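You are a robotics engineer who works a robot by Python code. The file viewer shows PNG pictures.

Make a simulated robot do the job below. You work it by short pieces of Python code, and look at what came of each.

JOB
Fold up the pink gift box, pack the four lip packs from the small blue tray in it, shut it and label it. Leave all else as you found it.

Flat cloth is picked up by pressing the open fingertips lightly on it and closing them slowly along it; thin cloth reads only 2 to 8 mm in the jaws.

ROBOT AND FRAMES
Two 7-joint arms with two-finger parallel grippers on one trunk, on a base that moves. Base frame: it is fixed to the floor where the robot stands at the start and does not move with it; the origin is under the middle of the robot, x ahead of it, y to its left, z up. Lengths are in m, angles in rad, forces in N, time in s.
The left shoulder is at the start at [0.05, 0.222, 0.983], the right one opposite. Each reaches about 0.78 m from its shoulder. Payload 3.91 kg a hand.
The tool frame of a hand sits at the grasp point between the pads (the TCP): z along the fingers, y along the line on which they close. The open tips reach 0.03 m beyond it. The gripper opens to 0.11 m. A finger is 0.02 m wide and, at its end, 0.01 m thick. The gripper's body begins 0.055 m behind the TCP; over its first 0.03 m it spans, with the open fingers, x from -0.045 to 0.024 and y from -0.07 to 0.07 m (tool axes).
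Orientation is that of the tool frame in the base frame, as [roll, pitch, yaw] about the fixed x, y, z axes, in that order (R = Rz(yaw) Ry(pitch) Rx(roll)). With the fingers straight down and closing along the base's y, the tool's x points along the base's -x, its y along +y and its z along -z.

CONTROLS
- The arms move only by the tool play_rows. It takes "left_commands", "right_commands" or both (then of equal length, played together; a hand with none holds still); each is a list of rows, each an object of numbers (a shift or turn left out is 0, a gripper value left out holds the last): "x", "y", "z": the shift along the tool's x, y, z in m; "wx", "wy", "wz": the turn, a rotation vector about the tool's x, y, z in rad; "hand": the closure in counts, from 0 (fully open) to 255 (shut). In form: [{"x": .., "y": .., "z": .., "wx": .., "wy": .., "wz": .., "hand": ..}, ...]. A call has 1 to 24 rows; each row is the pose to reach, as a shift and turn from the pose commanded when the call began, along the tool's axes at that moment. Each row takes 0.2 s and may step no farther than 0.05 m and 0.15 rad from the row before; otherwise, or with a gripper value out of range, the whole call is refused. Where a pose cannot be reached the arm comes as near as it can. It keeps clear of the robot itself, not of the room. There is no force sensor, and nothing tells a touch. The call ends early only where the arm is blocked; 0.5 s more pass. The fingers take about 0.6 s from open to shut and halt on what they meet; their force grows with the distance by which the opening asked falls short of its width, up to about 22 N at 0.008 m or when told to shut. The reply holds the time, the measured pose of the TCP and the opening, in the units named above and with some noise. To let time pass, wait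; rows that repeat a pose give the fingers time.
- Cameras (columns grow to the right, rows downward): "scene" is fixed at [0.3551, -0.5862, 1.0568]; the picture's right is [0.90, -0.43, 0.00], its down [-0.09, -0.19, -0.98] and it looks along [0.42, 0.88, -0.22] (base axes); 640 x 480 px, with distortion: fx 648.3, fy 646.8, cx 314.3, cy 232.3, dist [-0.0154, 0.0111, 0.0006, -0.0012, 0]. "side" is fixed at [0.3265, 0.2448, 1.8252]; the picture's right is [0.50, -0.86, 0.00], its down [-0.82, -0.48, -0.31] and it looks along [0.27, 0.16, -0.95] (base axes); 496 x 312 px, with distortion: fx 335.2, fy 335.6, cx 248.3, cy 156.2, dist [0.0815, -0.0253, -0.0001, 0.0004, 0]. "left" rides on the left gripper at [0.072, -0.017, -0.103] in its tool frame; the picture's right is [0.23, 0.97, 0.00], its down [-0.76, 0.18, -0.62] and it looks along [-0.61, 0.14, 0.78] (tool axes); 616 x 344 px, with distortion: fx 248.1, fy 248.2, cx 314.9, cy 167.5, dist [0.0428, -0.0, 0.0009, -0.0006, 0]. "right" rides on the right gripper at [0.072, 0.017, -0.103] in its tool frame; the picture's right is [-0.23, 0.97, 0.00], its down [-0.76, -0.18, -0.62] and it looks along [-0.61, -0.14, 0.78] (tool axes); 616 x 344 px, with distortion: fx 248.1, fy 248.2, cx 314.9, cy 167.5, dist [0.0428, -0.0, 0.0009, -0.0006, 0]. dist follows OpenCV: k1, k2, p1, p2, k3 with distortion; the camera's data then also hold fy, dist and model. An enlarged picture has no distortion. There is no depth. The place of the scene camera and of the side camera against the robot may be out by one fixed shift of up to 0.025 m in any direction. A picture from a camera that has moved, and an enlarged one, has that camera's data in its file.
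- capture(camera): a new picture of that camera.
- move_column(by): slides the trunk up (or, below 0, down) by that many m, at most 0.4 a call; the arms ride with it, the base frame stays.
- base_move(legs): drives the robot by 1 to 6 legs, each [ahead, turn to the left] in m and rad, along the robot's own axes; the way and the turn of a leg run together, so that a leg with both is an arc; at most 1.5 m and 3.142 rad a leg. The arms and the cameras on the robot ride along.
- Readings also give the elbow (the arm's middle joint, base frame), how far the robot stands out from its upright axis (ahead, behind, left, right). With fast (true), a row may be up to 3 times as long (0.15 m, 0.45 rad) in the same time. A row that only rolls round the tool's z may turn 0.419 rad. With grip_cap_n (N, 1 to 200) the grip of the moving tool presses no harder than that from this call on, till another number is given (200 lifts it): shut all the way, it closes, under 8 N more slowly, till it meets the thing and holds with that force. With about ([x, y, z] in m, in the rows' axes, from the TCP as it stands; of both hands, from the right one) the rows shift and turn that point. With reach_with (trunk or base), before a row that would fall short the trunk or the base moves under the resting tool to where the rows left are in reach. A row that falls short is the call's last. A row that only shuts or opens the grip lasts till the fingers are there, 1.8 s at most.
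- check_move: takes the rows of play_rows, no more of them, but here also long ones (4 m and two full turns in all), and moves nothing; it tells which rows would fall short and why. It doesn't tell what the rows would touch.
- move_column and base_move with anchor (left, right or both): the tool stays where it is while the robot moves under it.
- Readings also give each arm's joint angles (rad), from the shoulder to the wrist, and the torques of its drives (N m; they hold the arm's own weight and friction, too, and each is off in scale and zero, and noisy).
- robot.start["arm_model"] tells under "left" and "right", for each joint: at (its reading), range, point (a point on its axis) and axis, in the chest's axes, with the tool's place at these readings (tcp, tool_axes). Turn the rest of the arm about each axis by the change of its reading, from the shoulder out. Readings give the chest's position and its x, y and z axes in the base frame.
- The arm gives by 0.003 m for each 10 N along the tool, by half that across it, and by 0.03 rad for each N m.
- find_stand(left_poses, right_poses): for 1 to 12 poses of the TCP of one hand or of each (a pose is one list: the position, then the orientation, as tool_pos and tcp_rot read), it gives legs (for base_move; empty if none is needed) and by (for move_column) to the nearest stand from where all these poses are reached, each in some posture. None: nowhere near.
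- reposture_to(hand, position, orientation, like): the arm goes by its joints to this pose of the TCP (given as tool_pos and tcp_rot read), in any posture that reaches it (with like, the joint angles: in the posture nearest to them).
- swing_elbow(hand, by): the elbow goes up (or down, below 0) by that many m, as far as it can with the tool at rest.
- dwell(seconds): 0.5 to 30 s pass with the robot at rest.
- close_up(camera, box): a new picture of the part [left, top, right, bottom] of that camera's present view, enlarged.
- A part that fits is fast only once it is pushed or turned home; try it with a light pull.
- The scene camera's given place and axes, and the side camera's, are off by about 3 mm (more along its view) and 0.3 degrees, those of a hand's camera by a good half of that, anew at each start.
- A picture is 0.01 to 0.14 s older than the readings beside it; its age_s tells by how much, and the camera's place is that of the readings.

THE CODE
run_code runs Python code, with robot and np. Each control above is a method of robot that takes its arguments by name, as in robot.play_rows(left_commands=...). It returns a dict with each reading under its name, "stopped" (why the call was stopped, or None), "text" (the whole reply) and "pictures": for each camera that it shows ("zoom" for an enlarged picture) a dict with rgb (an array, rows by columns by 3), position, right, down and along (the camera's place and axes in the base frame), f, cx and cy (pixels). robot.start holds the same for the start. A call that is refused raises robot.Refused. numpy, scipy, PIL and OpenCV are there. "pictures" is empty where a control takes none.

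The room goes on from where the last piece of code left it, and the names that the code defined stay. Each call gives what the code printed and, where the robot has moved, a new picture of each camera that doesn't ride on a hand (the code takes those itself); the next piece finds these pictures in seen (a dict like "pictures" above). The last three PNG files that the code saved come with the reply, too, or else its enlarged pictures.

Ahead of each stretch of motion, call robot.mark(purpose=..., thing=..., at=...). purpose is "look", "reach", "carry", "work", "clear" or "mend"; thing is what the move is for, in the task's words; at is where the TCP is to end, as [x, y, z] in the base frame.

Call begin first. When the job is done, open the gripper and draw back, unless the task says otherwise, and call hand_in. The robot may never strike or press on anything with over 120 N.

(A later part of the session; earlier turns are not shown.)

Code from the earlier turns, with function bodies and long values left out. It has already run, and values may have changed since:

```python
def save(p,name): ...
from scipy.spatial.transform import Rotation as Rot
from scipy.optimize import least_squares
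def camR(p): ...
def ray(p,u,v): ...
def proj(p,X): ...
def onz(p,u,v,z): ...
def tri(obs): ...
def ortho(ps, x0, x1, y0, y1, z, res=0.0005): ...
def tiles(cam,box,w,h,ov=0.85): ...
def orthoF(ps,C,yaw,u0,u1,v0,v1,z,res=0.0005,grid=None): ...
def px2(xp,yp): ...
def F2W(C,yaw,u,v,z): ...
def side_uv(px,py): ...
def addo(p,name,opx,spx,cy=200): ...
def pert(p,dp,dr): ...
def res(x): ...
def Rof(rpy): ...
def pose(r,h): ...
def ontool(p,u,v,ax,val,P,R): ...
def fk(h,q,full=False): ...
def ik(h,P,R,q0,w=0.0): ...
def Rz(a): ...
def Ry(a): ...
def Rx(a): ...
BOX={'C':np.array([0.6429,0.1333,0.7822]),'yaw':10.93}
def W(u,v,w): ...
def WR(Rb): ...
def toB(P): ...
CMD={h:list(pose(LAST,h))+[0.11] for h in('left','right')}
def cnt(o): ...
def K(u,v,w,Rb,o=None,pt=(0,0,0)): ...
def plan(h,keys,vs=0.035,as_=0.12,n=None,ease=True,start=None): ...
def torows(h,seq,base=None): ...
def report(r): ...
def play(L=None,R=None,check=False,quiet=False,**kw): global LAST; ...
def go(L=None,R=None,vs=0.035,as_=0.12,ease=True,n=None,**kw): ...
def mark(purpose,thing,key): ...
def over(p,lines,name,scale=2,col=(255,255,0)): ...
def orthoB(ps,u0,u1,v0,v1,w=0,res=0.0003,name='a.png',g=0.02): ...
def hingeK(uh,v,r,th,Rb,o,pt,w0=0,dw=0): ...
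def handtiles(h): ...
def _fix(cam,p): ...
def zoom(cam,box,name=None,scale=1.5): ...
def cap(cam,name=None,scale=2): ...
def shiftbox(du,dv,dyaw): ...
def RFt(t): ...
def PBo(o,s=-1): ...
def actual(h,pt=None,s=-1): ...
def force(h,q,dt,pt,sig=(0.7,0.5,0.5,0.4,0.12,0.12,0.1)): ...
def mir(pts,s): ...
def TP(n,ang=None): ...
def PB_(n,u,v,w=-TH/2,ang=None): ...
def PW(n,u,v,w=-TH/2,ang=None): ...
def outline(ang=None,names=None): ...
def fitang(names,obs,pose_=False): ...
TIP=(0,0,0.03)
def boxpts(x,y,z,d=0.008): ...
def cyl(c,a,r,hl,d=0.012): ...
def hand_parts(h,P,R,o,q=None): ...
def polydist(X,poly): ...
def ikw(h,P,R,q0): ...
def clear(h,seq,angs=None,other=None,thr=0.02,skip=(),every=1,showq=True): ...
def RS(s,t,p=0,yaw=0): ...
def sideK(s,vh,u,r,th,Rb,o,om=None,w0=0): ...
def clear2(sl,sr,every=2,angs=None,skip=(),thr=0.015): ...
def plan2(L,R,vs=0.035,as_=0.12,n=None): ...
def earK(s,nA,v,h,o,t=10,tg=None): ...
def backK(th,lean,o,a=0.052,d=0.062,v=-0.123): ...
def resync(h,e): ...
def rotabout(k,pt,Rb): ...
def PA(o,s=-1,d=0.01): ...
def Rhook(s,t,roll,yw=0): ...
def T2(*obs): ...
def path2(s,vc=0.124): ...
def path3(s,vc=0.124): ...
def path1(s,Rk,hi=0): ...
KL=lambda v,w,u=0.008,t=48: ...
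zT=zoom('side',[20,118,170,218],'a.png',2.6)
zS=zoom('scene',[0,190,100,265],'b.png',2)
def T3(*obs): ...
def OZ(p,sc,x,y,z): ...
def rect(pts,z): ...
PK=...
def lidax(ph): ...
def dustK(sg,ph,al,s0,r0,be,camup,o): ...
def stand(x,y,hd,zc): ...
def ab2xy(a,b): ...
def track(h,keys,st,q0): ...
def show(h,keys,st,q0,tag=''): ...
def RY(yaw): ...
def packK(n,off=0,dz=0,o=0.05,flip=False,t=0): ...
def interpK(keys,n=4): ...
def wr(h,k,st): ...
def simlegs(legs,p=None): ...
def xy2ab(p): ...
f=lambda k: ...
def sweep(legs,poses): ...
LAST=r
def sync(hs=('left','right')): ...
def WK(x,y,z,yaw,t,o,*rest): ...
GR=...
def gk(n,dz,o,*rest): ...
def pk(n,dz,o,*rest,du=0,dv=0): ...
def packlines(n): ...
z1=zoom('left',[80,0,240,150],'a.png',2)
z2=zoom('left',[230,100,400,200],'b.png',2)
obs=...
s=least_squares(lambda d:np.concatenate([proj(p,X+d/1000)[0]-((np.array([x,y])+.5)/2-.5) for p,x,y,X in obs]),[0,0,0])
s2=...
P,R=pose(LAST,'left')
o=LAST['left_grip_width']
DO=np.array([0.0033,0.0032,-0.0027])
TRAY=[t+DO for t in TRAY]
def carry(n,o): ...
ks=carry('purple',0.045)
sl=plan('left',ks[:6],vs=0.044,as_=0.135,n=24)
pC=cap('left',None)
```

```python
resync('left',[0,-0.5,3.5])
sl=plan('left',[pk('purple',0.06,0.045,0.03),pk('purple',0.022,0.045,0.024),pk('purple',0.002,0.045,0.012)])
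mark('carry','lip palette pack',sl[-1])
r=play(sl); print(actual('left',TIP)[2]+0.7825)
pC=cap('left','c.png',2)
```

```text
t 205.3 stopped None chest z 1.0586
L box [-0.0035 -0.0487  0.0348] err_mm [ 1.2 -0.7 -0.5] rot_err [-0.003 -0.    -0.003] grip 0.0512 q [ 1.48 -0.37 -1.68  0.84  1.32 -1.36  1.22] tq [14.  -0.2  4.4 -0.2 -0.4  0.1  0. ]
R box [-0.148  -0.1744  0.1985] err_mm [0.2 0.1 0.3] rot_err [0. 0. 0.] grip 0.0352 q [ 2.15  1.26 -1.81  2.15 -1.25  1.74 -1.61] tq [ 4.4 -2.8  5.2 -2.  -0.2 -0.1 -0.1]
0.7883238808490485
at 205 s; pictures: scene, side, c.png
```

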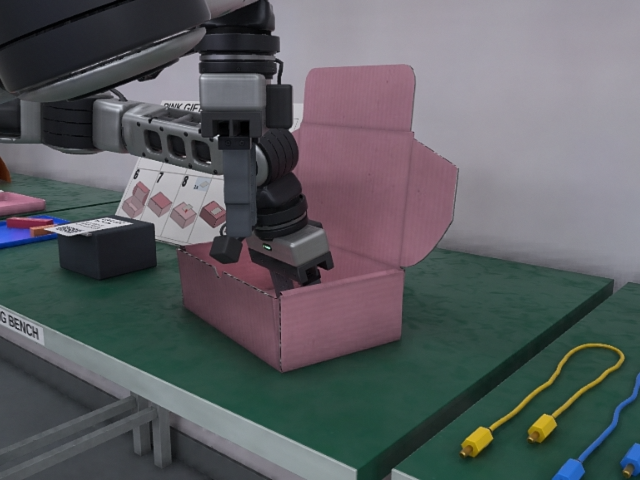

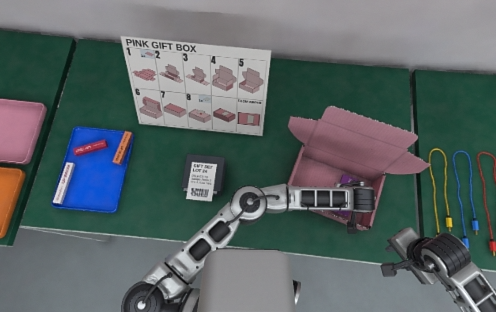

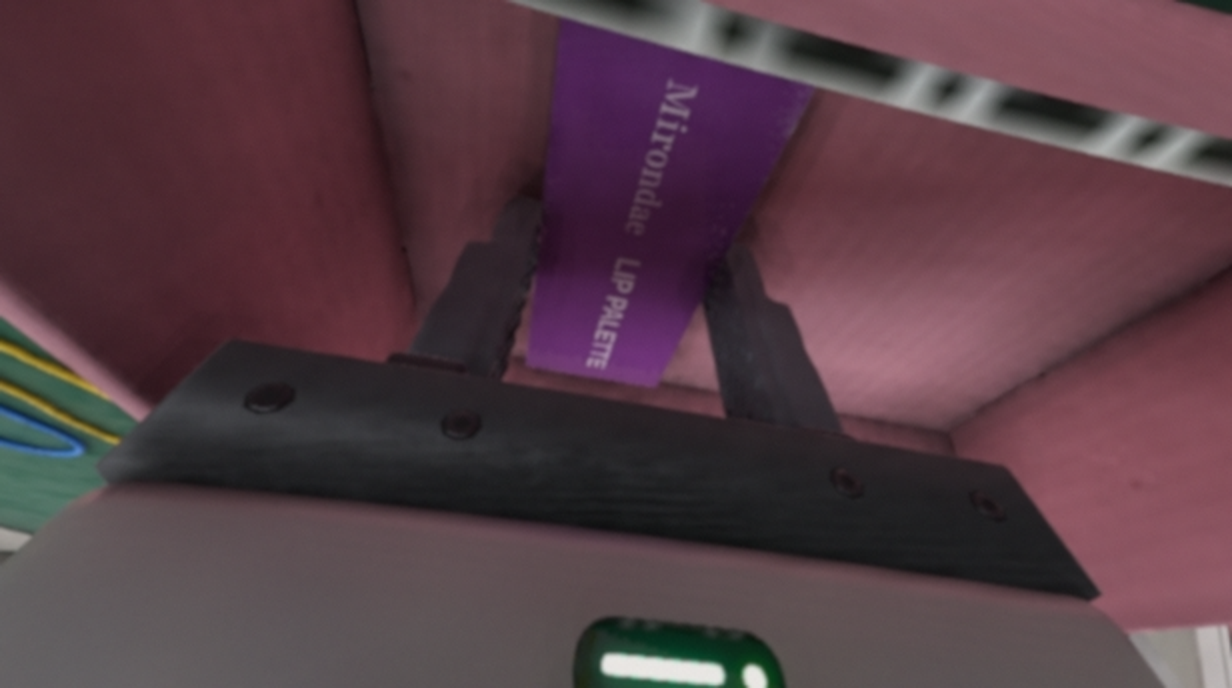

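```python
def liftout(n,o):
    k0=pk(n,0.002,o)
    return [k0]+plan('left',[pk(n,0.03,o,0.02),pk(n,0.10,o,0.035)],start=list(k0))
def transit(n0,n,o):
    g=GR[n]; c=PK[n]['c']; e=CMD['left'][0]; y1=g['yaw']; y0=BOX['yaw']; t0=GR[n0]['t']; t1=g['t']
    m=lambda f:(e[:2]*(1-f)+c[:2]*f)
    return [WK(*m(f),z,y0+(y1-y0)*a,t0+(t1-t0)*a,o) for f,z,a in[(0.15,0.908,0.08),(0.45,0.912,0.4),(0.75,0.895,0.78),(0.95,0.86,0.98)]]+[gk(n,0.045,o,0.03)]
s0=liftout('purple',0.063)
mark('clear','lip palette pack',s0[-1]); r=play(s0,quiet=True)
pB=cap('left','b.png',1.5)
sl=plan('left',transit('purple','red',0.042),vs=0.046,as_=0.135); print(len(sl))
sl=plan('left',transit('purple','red',0.042),vs=0.046,as_=0.135,n=min(len(sl),24))
clear2(sl,[tuple(CMD['right'])],every=4,skip=('base',))
print(max(np.linalg.norm(a[0]-b[0]) for a,b in zip(sl,sl[1:])),max(Rot.from_matrix(a[1].T@b[1]).magnitude() for a,b in zip(sl,sl[1:])))
play(sl,check=True)
```

```text
24
0 [ 1.08 -1.56  1.3 ] [ 2.16  1.72 -1.61] 
4 [ 1.62 -1.67  1.63] [ 2.16  1.72 -1.61] 
8 [ 1.92 -1.77  1.95] [ 2.16  1.72 -1.61] 
12 [ 1.96 -1.81  2.09] [ 2.16  1.72 -1.61] 
16 [ 1.75 -1.8   2.11] [ 2.16  1.72 -1.61] 
20 [ 1.3  -1.7   2.01] [ 2.16  1.72 -1.61] 
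23 [ 1.03 -1.58  1.88] [ 2.16  1.72 -1.61] 
0.04147709007286014 0.13721942627091707
check 24 rows: every row is in reach
at 207 s; pictures: scene, side, b.png
```

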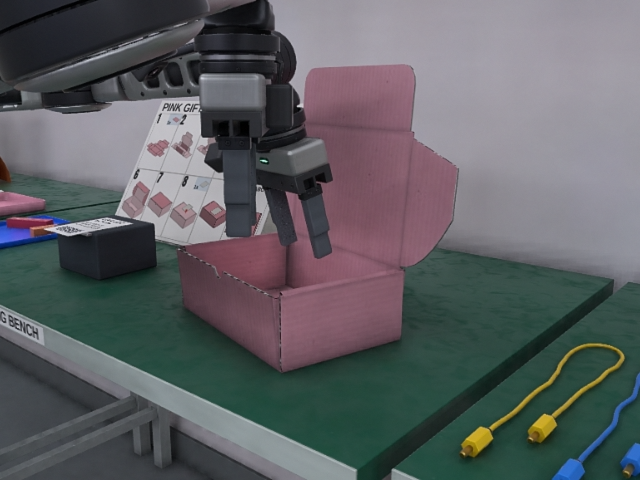

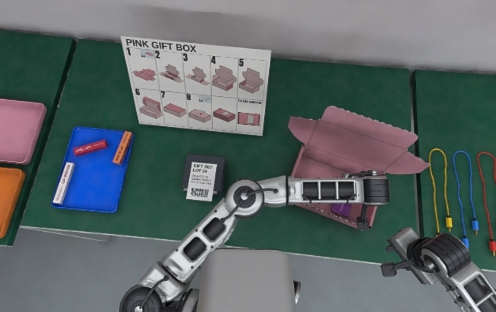

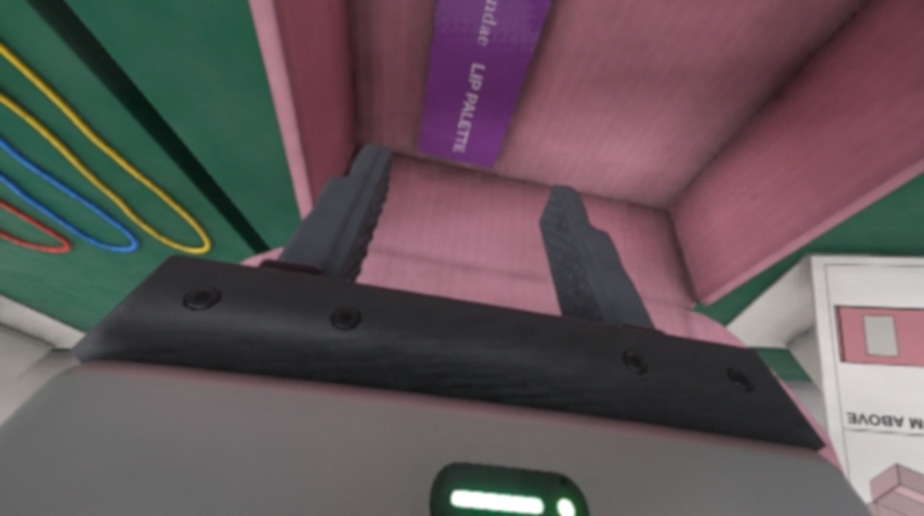

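```python
print([toB(OZ(pB,1.5,x,y,0.7953)).round(4) for x,y in[(419,151),(494,166)]])
mark('reach','lip tint pack',gk('red',0,0))
r=play(sl)
pC=cap('left',None); over(pC,sum([packlines(n) for n in('red','orange','white')],[])+[TRAY+TRAY[:1]],'c.png',2.5)
```

```text
[array([ 0.0662, -0.0733,  0.0128]), array([ 0.0651, -0.0219,  0.0128])]
t 212.4 stopped None chest z 1.064
L box [-0.1451  0.7677  0.0772] err_mm [ 1.6  1.3 -1.3] rot_err [-0.006 -0.003  0.001] grip 0.0420 q [ 1.51  1.36 -1.56  1.01  1.42 -1.58  1.87] tq [ 8.5  1.1  4.9 -0.  -0.2  0.1  0.2]
R box [-0.1478 -0.1746  0.1984] err_mm [ 0.4 -0.1  0.2] rot_err [0. 0. 0.] grip 0.0352 q [ 2.14  1.26 -1.81  2.15 -1.26  1.73 -1.61] tq [ 5.1 -3.   5.2 -2.2 -0.3 -0.  -0.1]
at 212 s; pictures: scene, side, c.png
```

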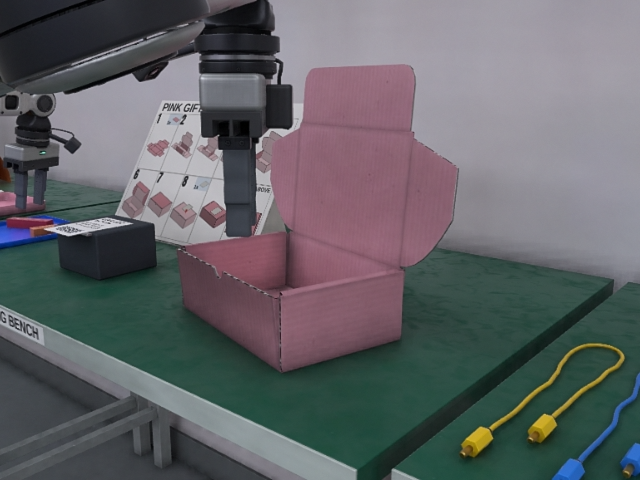

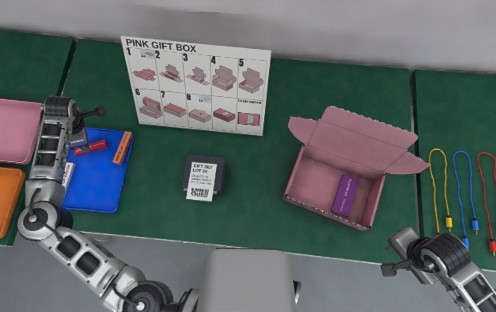

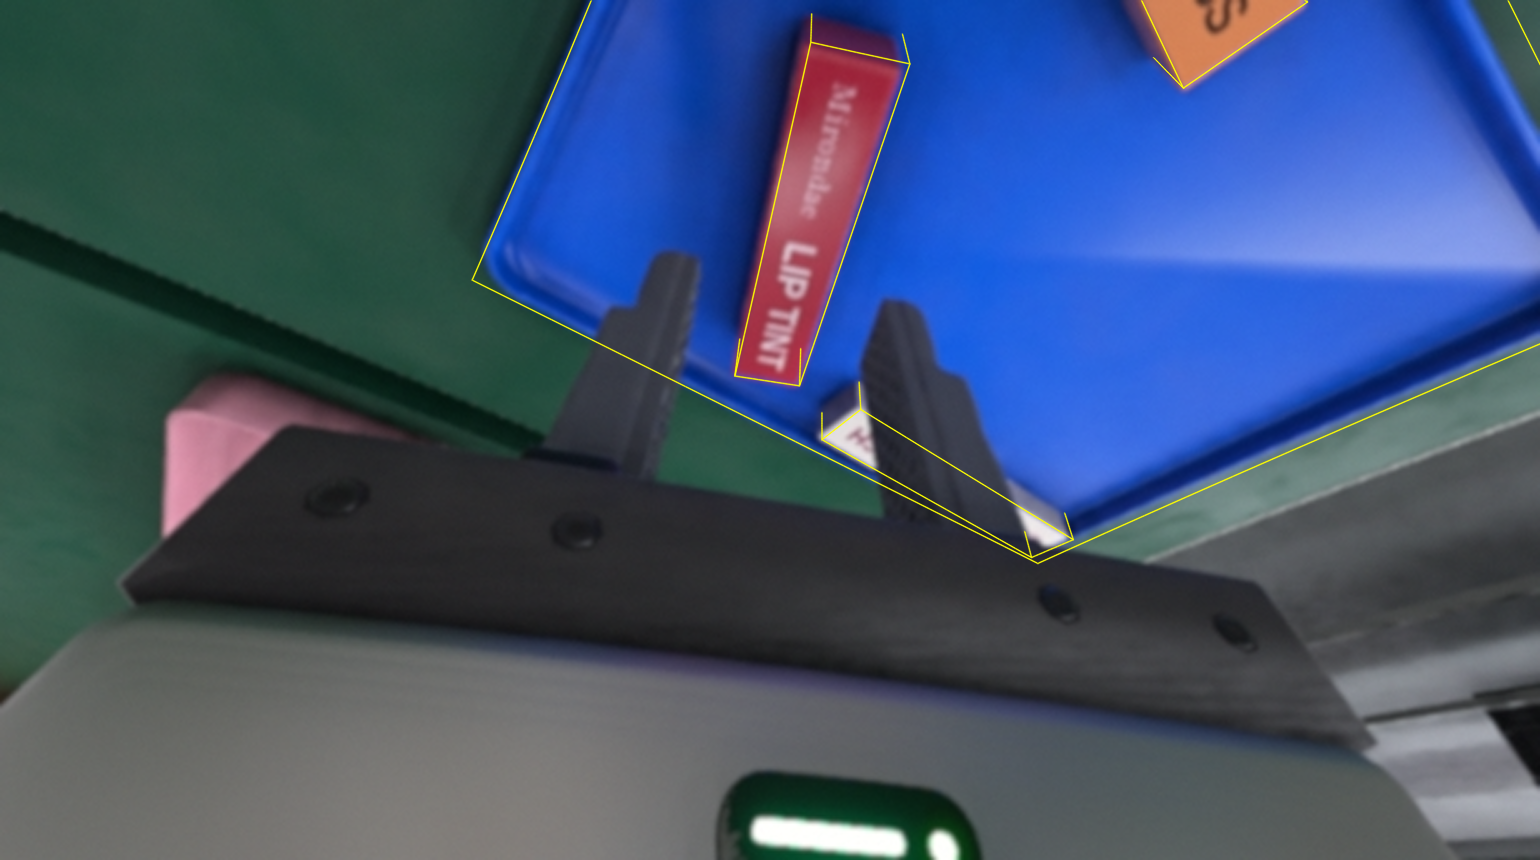

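```python
def steps(sl): 
    s=[tuple(CMD['left'])]+list(sl); return round(max(np.linalg.norm(a[0]-b[0]) for a,b in zip(s,s[1:])),3),round(max(Rot.from_matrix(a[1].T@b[1]).magnitude() for a,b in zip(s,s[1:])),3)
resync('left',[1,1,-1])
sl=plan('left',[gk('red',0.02,0.040,0.018),gk('red',0.001,0.036,0.012)])
mark('reach','lip tint pack',sl[-1])
r=play(sl+[gk('red',0.001,0.016)]); zpick=actual('left',TIP)[2]+0.7825; print(zpick)
if 0.018<r['left_grip_width']<0.025:
    ks=carry('red',0.016); sl=plan('left',ks[:6],vs=0.046,as_=0.14,n=24); print(steps(sl))
    c=play(sl,check=True)
    if 'every row' in c['text'] and steps(sl)[0]<0.05 and steps(sl)[1]<0.15:
        mark('carry','lip tint pack',pk('red',0,0)); r=play(sl)
pC=cap('left',None); over(pC,outline(names=['base','F','B','oL','oR']),'c.png',2)
```

```text
t 214.3 stopped None chest z 1.064
L box [-0.147   0.766   0.0348] err_mm [-0.3 -0.4  0.3] rot_err [-0.005 -0.005 -0.001] grip 0.0209 q [ 1.4   1.35 -1.58  1.01  1.47 -1.46  1.89] tq [ 8.6  1.9  5.  -0.6 -0.2  0.   0.1]
R box [-0.1478 -0.1745  0.1984] err_mm [0.4 0.  0.2] rot_err [0. 0. 0.] grip 0.0352 q [ 2.14  1.26 -1.81  2.15 -1.26  1.73 -1.61] tq [ 4.6 -2.6  5.2 -2.3 -0.2 -0.  -0.1]
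0.7877223703880014
(np.float64(0.047), 0.154)
check 24 rows: every row is in reach
at 214 s; pictures: scene, side, c.png
```

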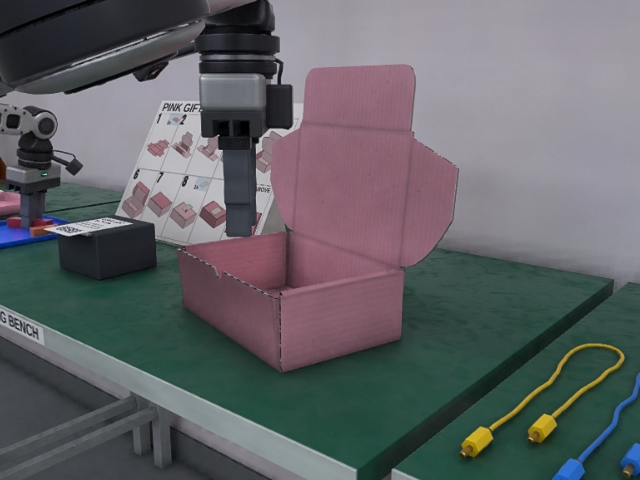

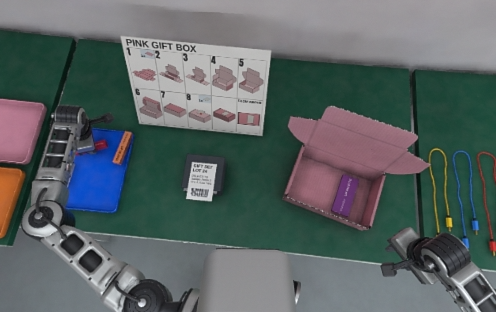

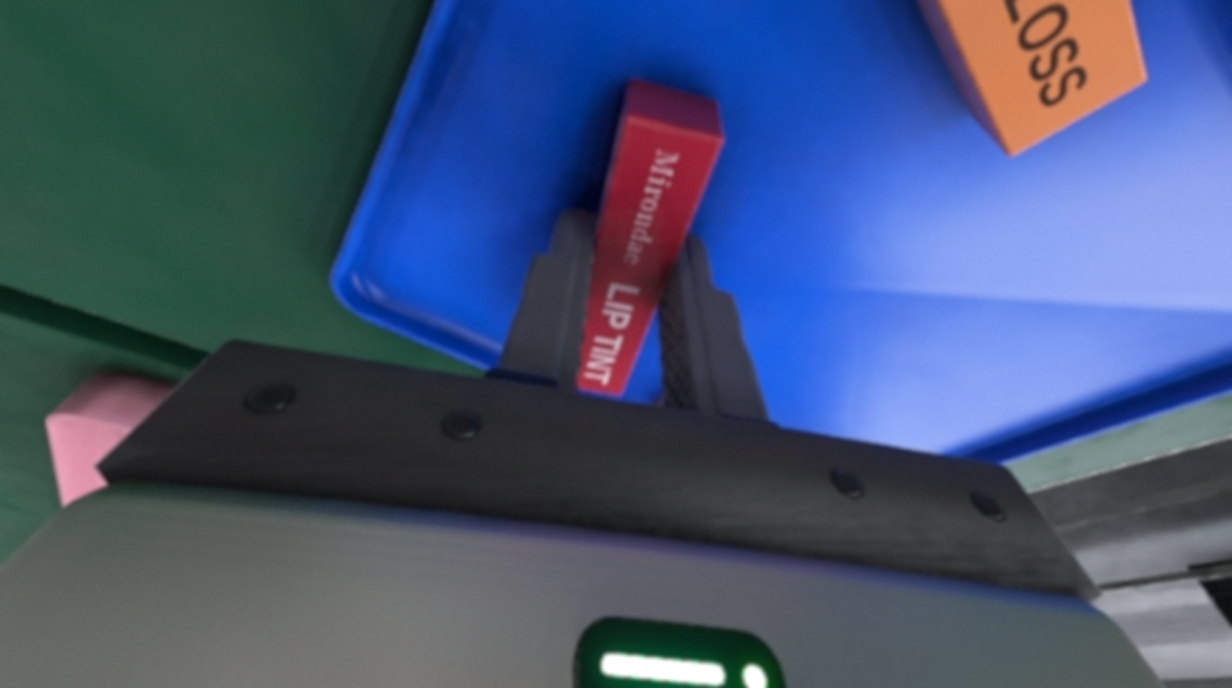

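```python
def fit24(keys,N=24):
    best=None
    for a in np.arange(0.10,0.15,0.005):
        sl=plan('left',keys,vs=0.046,as_=a,n=N); s=steps(sl); m=max(s[0]/0.05,s[1]/0.15)
        if best is None or m<best[0]: best=(m,sl)
    return best
m,sl=fit24(carry('red',0.016)[:6]); print(m)
assert m<0.99
mark('carry','lip tint pack',pk('red',0,0)); r=play(sl)
pC=cap('left',None); over(pC,outline(names=['base','F','B','oL','oR']),'c.png',2)
```

```text
0.9666666666666667
t 219.6 stopped None chest z 1.0622
L box [-0.0026  0.0046  0.1313] err_mm [-0.4 -0.4 -0.2] rot_err [-0.002 -0.001  0.002] grip 0.0208 q [ 1.63 -0.18 -1.51  1.04  1.43 -1.58  1.18] tq [15.4  0.7  5.3 -0.2 -0.4  0.2  0.2]
R box [-0.1477 -0.1743  0.1986] err_mm [0.4 0.2 0.4] rot_err [0. 0. 0.] grip 0.0352 q [ 2.15  1.26 -1.81  2.15 -1.25  1.73 -1.61] tq [ 4.5 -2.5  4.8 -2.2 -0.3 -0.1 -0.2]
at 220 s; pictures: scene, side, c.png
```

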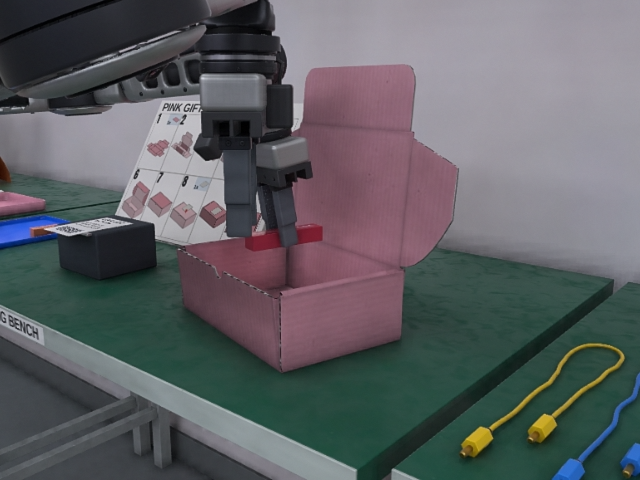

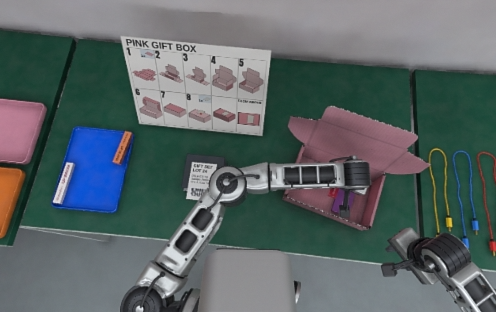

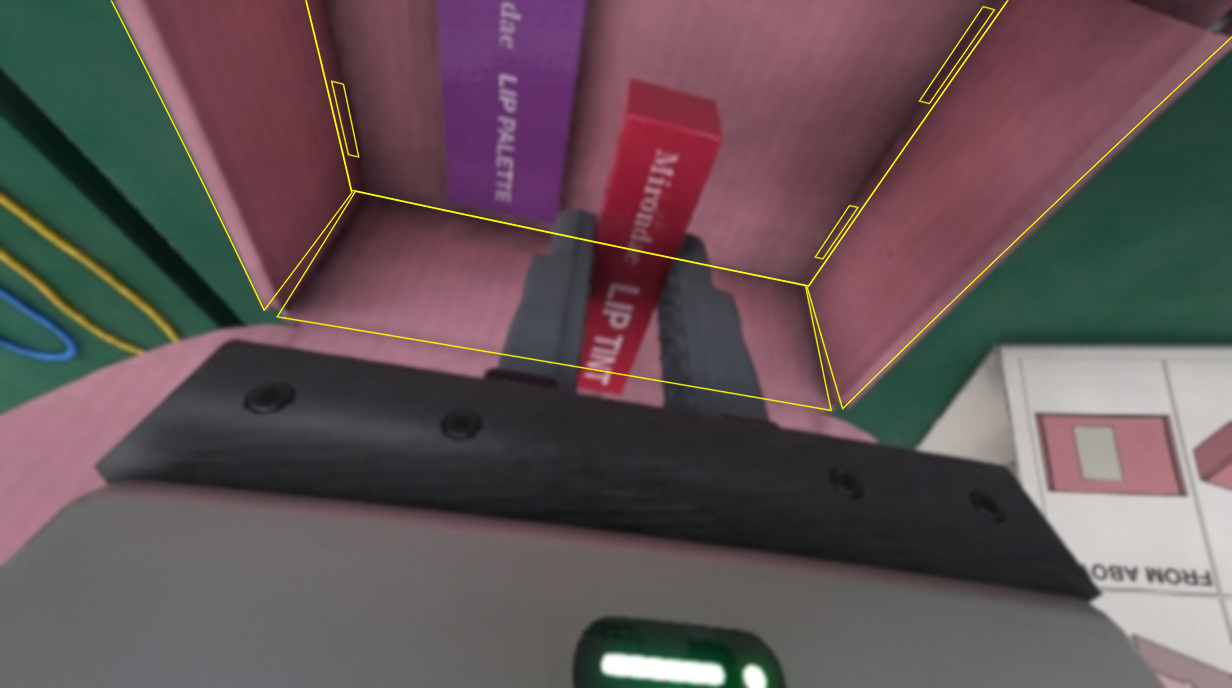

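```python
def setdown(n,oc,oo,dz,thing):
    sl=plan('left',[pk(n,0.06,oc,0.03),pk(n,0.022,oc,0.024),pk(n,dz,oc,0.011)])
    mark('carry',thing,sl[-1]); r=play(sl,quiet=True); print('set at',(actual('left',TIP)+[0,0,0.7825]).round(4),r['left_grip_width'])
    k0=pk(n,dz,oo); s0=[k0]+plan('left',[pk(n,0.03,oo,0.02),pk(n,0.10,oo,0.035)],start=list(k0))
    mark('clear',thing,s0[-1]); return play(s0,quiet=True)
r=setdown('red',0.016,0.028,0.0003,'lip tint pack')
pB=cap('left','b.png',1.5)
sl=plan('left',transit('red','orange',0.038),vs=0.044,as_=0.135); print(len(sl),steps(sl))
clear2(sl,[tuple(CMD['right'])],every=4,skip=('base',))
c=play(sl,check=True)
if 'every row' in c['text']:
    mark('reach','lip gloss pack',gk('orange',0,0)); r=play(sl)
pC=cap('left',None); over(pC,sum([packlines(n) for n in('orange','white')],[])+[TRAY+TRAY[:1]],'c.png',2.5)
```

```text
set at [0.0041 0.005  0.7861] 0.0208
20 (np.float64(0.042), 0.017)
0 [ 1.19 -1.61  1.22] [ 2.15  1.74 -1.61] 
4 [ 1.63 -1.66  1.24] [ 2.15  1.74 -1.61] 
8 [ 1.85 -1.7   1.03] [ 2.15  1.74 -1.61] 
12 [ 1.79 -1.71  0.61] [ 2.15  1.74 -1.61] 
16 [ 1.49 -1.67  0.17] [ 2.15  1.74 -1.61] 
19 [ 1.3  -1.57 -0.02] [ 2.15  1.74 -1.61] 
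check 20 rows: every row is in reach
t 227.4 stopped None chest z 1.0661
L box [-0.1131  0.6769  0.0835] err_mm [-1.4  0.4 -0.2] rot_err [ 0.002  0.    -0.001] grip 0.0383 q [ 1.36  1.4  -1.35  1.31  1.53 -1.57 -0.02] tq [ 8.6  2.3  5.5  0.2 -0.2  0.1  0.2]
R box [-0.1478 -0.1746  0.1984] err_mm [ 0.4 -0.1  0.2] rot_err [0. 0. 0.] grip 0.0352 q [ 2.14  1.26 -1.82  2.16 -1.26  1.72 -1.61] tq [ 4.6 -3.   5.1 -1.8 -0.2 -0.1 -0.2]
at 227 s; pictures: scene, side, b.png, c.png
```

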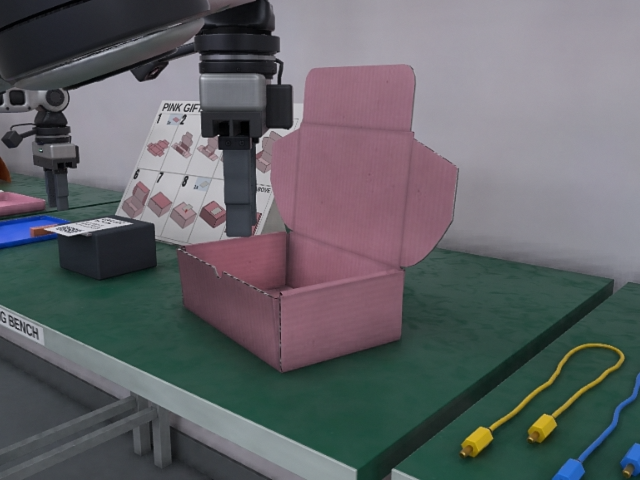

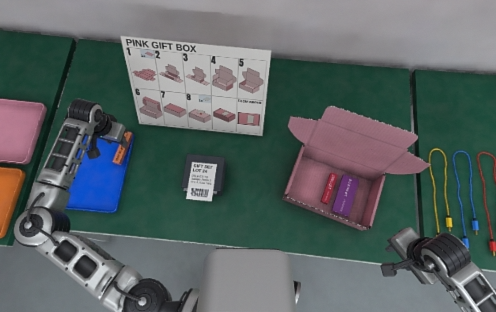

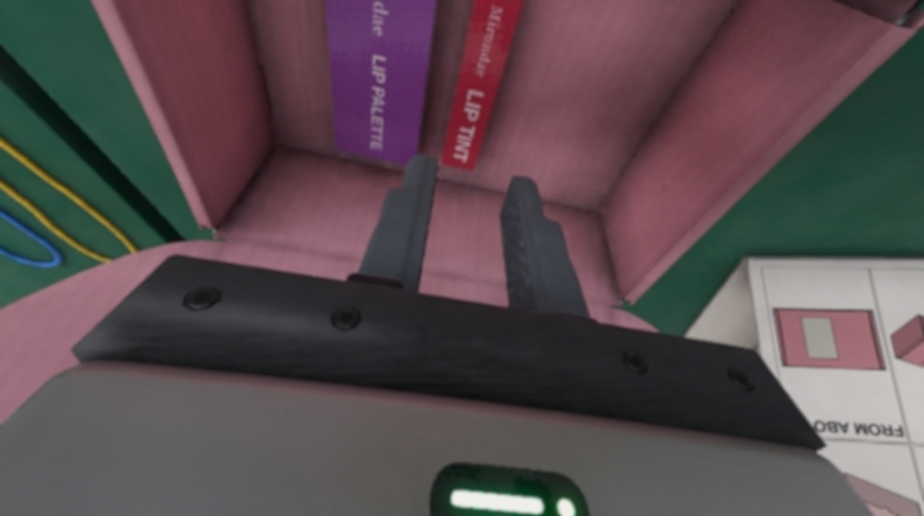

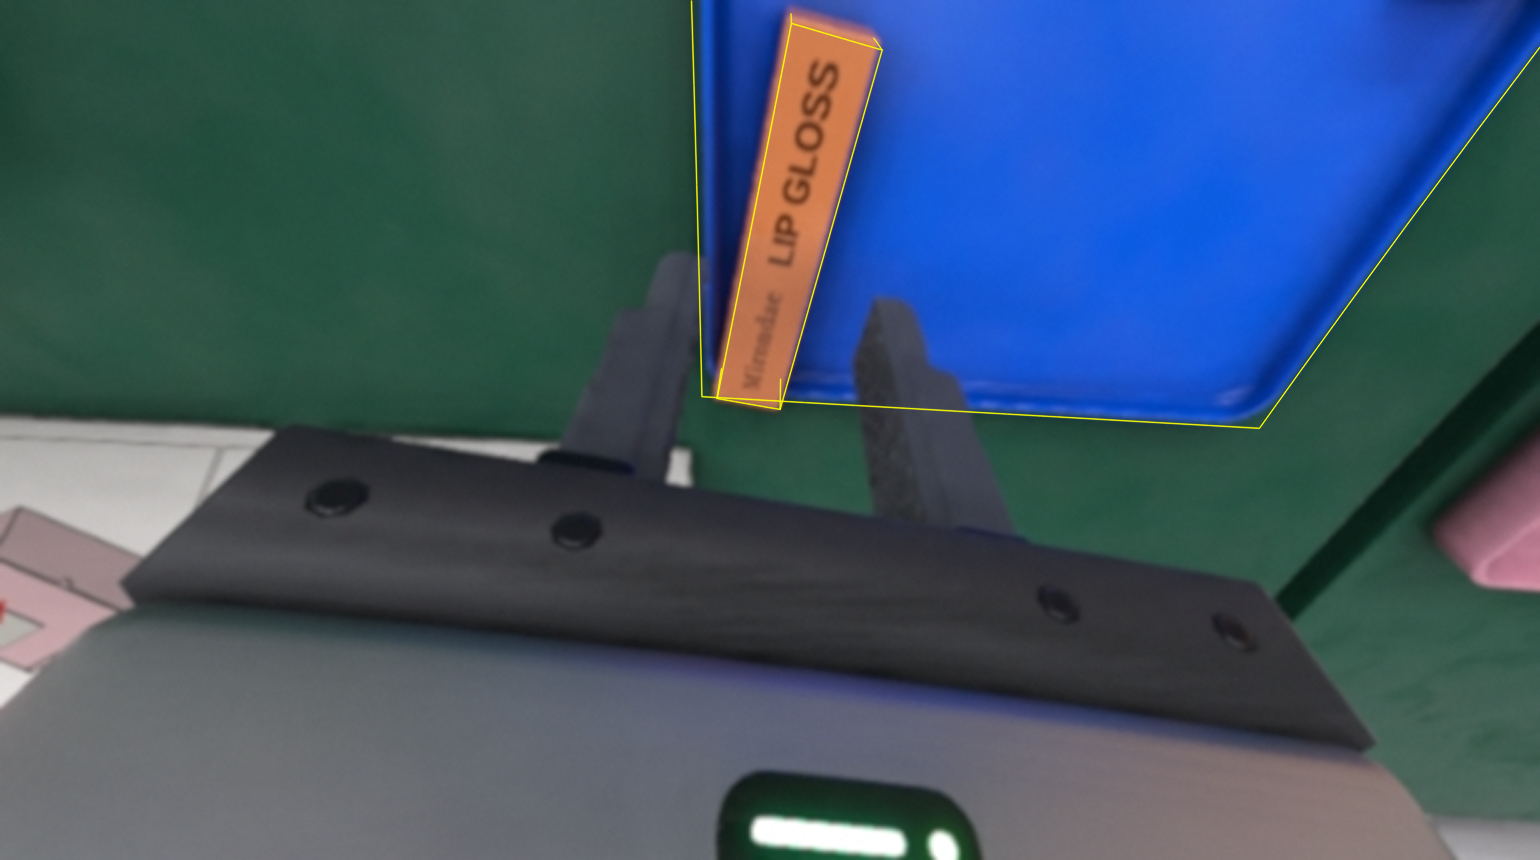

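```python
def pick(n,oo,oc,dz,thing):
    sl=plan('left',[gk(n,0.02,oo+0.002,0.018),gk(n,dz,oo,0.011)])
    mark('reach',thing,sl[-1]); r=play(sl+[gk(n,dz,oc)]); z=actual('left',TIP)[2]+0.7825; print('picked at',round(z,4))
    return r,z
r,zpick=pick('orange',0.031,0.016,0.001,'lip gloss pack')
pB=cap('left','b.png',1.5)
if 0.018<r['left_grip_width']<0.025:
    m,sl=fit24(carry('orange',0.016)[:6],23); print(m)
    c=play(sl,check=True)
    if 'every row' in c['text'] and m<0.99:
        mark('carry','lip gloss pack',pk('orange',0,0)); r=play(sl)
pC=cap('left',None); over(pC,outline(names=['base','F','B','oL','oR']),'c.png',2)
```

```text
t 229.1 stopped None chest z 1.0661
L box [-0.1101  0.6757  0.0397] err_mm [ 1.6 -0.8  0. ] rot_err [ 0.002  0.    -0.001] grip 0.0210 q [ 1.26  1.38 -1.38  1.29  1.55 -1.45 -0.02] tq [ 9.1  3.8  5.6  0.1 -0.1 -0.1  0.2]
R box [-0.1478 -0.1747  0.1983] err_mm [ 0.4 -0.2  0.1] rot_err [0. 0. 0.] grip 0.0352 q [ 2.14  1.26 -1.82  2.16 -1.26  1.72 -1.61] tq [ 4.9 -3.   4.6 -2.  -0.2 -0.1 -0.2]
picked at 0.7922
0.7799999999999999
check 23 rows: every row is in reach
t 234.2 stopped None chest z 1.0697
L box [0.002  0.0439 0.1338] err_mm [-1.   0.9 -2.9] rot_err [-0.002 -0.001 -0.002] grip 0.0210 q [ 1.59 -0.12 -1.45  0.97  1.52 -1.68  1.05] tq [17.1  0.3  5.3  0.3 -0.   0.1  0.2]
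R box [-0.1477 -0.1744  0.198 ] err_mm [ 0.4  0.1 -0.2] rot_err [-0.001  0.003  0.   ] grip 0.0352 q [ 2.13  1.26 -1.82  2.16 -1.27  1.71 -1.61] tq [ 4.9 -2.4  5.2 -2.6 -0.2  0.  -0.2]
at 234 s; pictures: scene, side, b.png, c.png
```

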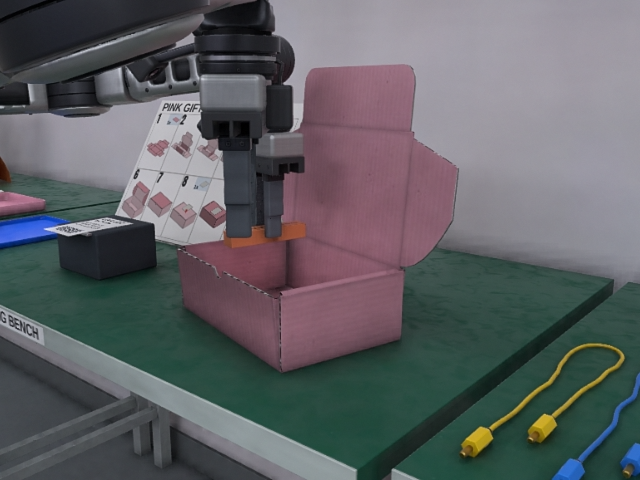

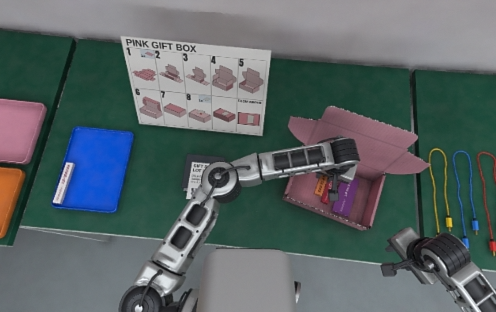

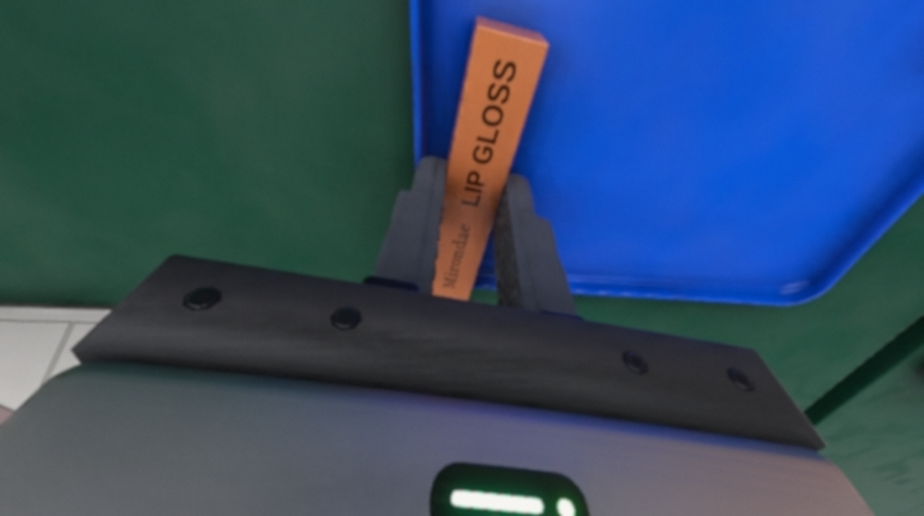

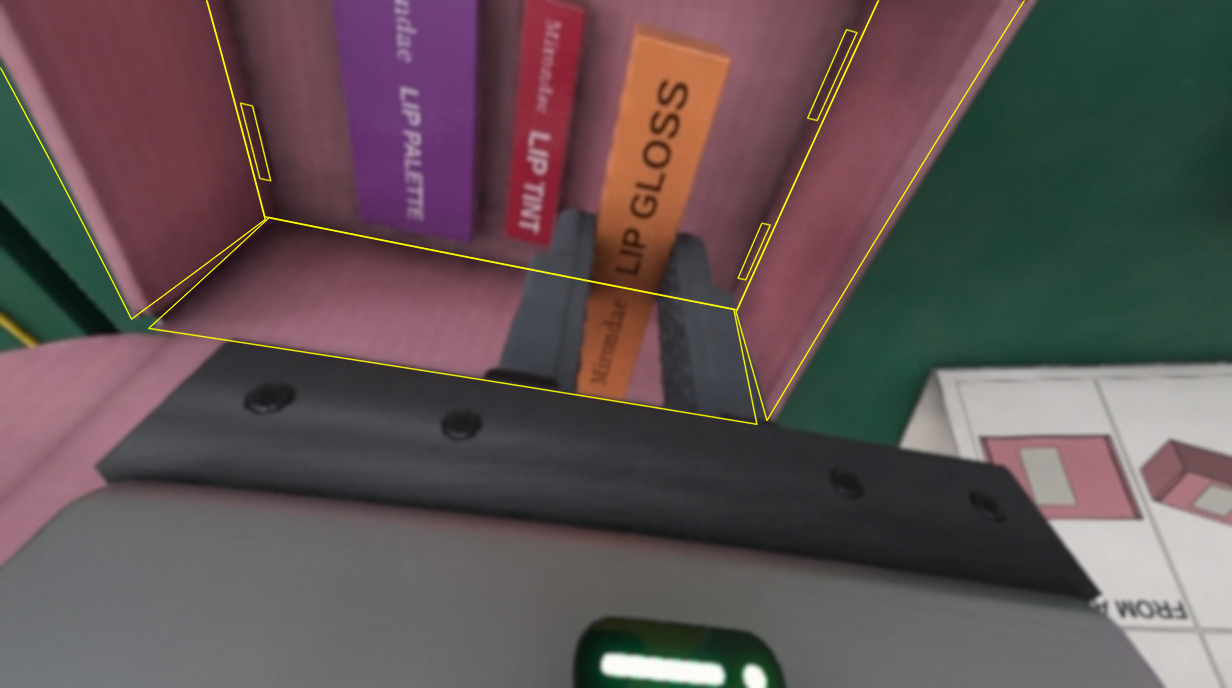

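```python
r=setdown('orange',0.016,0.028,0.002,'lip gloss pack')
pB=cap('left','b.png',1.5)
# grip the brush a little toward its far end, where the gap to the rim is wider
yw=np.radians(PK['white']['yaw']); WOFF=0.006; PK['white']['c']=PK['white']['c']+WOFF*np.array([np.cos(yw),np.sin(yw),0])
sl=plan('left',transit('orange','white',0.038),vs=0.044,as_=0.135); print(len(sl),steps(sl))
clear2(sl,[tuple(CMD['right'])],every=5,skip=('base',))
c=play(sl,check=True)
if 'every row' in c['text']:
    mark('reach','lip brush pack',gk('white',0,0)); r=play(sl)
pC=cap('left',None); over(pC,sum([packlines(n) for n in('white',)],[])+[TRAY+TRAY[:1]],'c.png',2.5)
```

```text
set at [0.0036 0.0409 0.7934] 0.021
23 (np.float64(0.042), 0.017)
0 [ 1.13 -1.71  1.1 ] [ 2.16  1.72 -1.61] 
5 [ 1.74 -1.78  1.19] [ 2.16  1.72 -1.61] 
10 [ 2.05 -1.79  0.91] [ 2.16  1.72 -1.61] 
15 [ 1.88 -1.71  0.31] [ 2.16  1.72 -1.61] 
20 [ 1.4  -1.57 -0.21] [ 2.16  1.72 -1.61] 
22 [ 1.24 -1.5  -0.34] [ 2.16  1.72 -1.61] 
check 23 rows: every row is in reach
t 242.9 stopped None chest z 1.0643
L box [-0.2768  0.7917  0.0829] err_mm [-1.3  0.9 -0.4] rot_err [-0.001  0.001 -0.005] grip 0.0382 q [ 1.38  1.78 -1.48  1.24  1.64 -1.5  -0.34] tq [ 2.5  2.8  5.6 -0.3 -0.2  0.1  0.2]
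R box [-0.1478 -0.1746  0.1984] err_mm [ 0.4 -0.1  0.2] rot_err [0. 0. 0.] grip 0.0352 q [ 2.18  1.26 -1.86  2.15 -1.25  1.72 -1.61] tq [ 5.1 -3.3  4.7 -2.2 -0.2 -0.  -0.1]
at 243 s; pictures: scene, side, b.png, c.png
```

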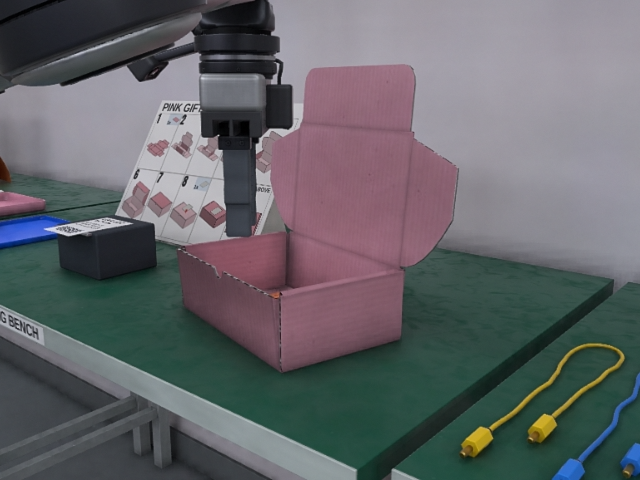

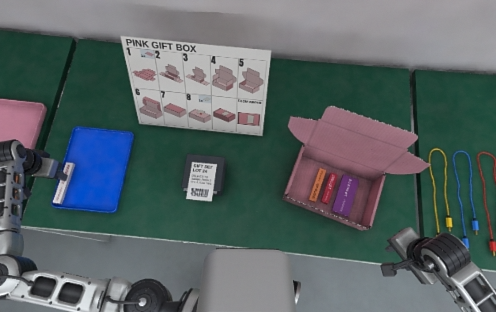

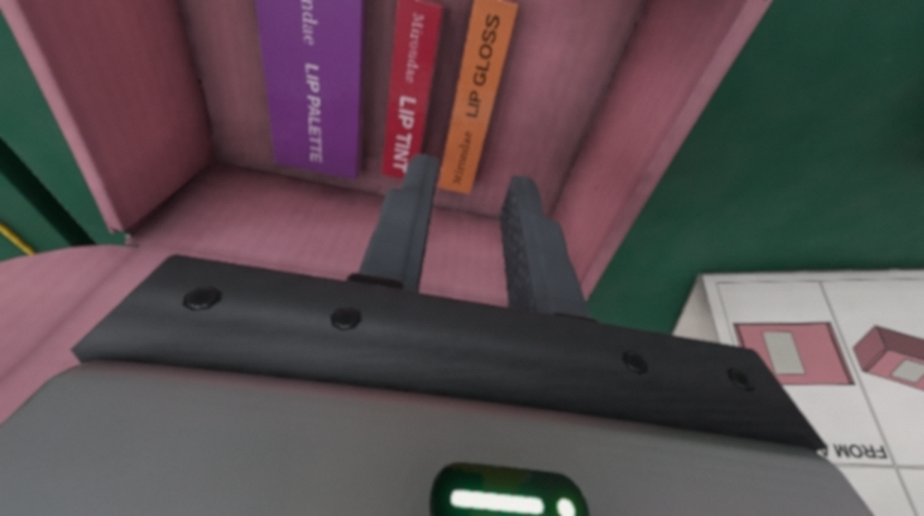

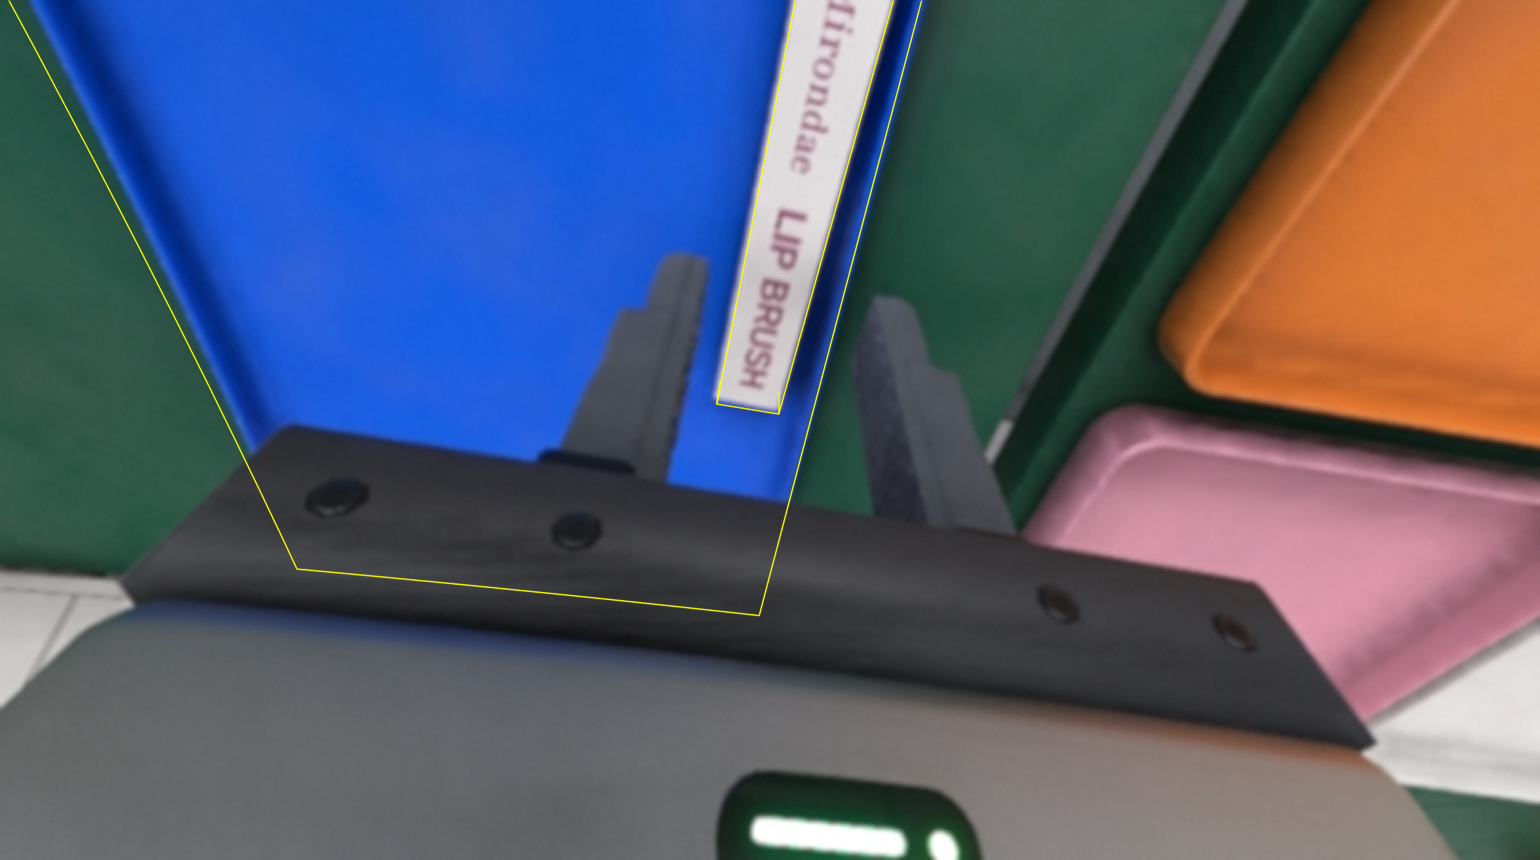

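```python
GR['white']['du']=WOFF-0.001; GR['white']['v']=0.080
def pk(n,dz,o,*rest): g=GR[n]; c=W(0.003+g.get('du',0),g['v'],0); return WK(c[0],c[1],g['z']+dz,BOX['yaw'],g['t'],o,*rest)
r,zpick=pick('white',0.030,0.016,0.0002,'lip brush pack')
pB=cap('left','b.png',1.5)
if 0.018<r['left_grip_width']<0.025:
    m,sl=fit24(carry('white',0.016)[:6],24); print(m)
    c=play(sl,check=True)
    if 'every row' in c['text'] and m<0.99:
        mark('carry','lip brush pack',pk('white',0,0)); r=play(sl)
pC=cap('left',None); over(pC,outline(names=['base','F','B','oL','oR']),'c.png',2)
```

```text
t 244.8 stopped None chest z 1.0643
L box [-0.2755  0.7934  0.0392] err_mm [-0.   2.6  0.7] rot_err [ 0.005 -0.005  0.003] grip 0.0212 q [ 1.33  1.76 -1.59  1.23  1.7  -1.34 -0.35] tq [ 1.8  1.3  3.7 -0.1  0.7 -0.2  0.1]
R box [-0.1479 -0.175   0.1982] err_mm [ 0.2 -0.4  0. ] rot_err [0. 0. 0.] grip 0.0352 q [ 2.18  1.26 -1.86  2.15 -1.25  1.72 -1.61] tq [ 4.7 -3.3  4.9 -2.1 -0.2 -0.  -0.2]
picked at 0.7917
0.8799999999999999
check 24 rows: every row is in reach
t 250.0 stopped None chest z 1.0686
L box [0.0077 0.0802 0.1358] err_mm [-0.3  0.2 -0.5] rot_err [-0.002 -0.004  0.002] grip 0.0211 q [ 1.57 -0.   -1.41  1.08  1.49 -1.71  1.04] tq [16.3 -0.4  5.3  0.3 -0.1  0.1  0.1]
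R box [-0.1477 -0.1743  0.1985] err_mm [0.4 0.2 0.3] rot_err [0. 0. 0.] grip 0.0352 q [ 2.13  1.26 -1.81  2.16 -1.27  1.72 -1.61] tq [ 4.5 -2.4  4.9 -2.3 -0.2 -0.  -0.2]
at 250 s; pictures: scene, side, b.png, c.png
```

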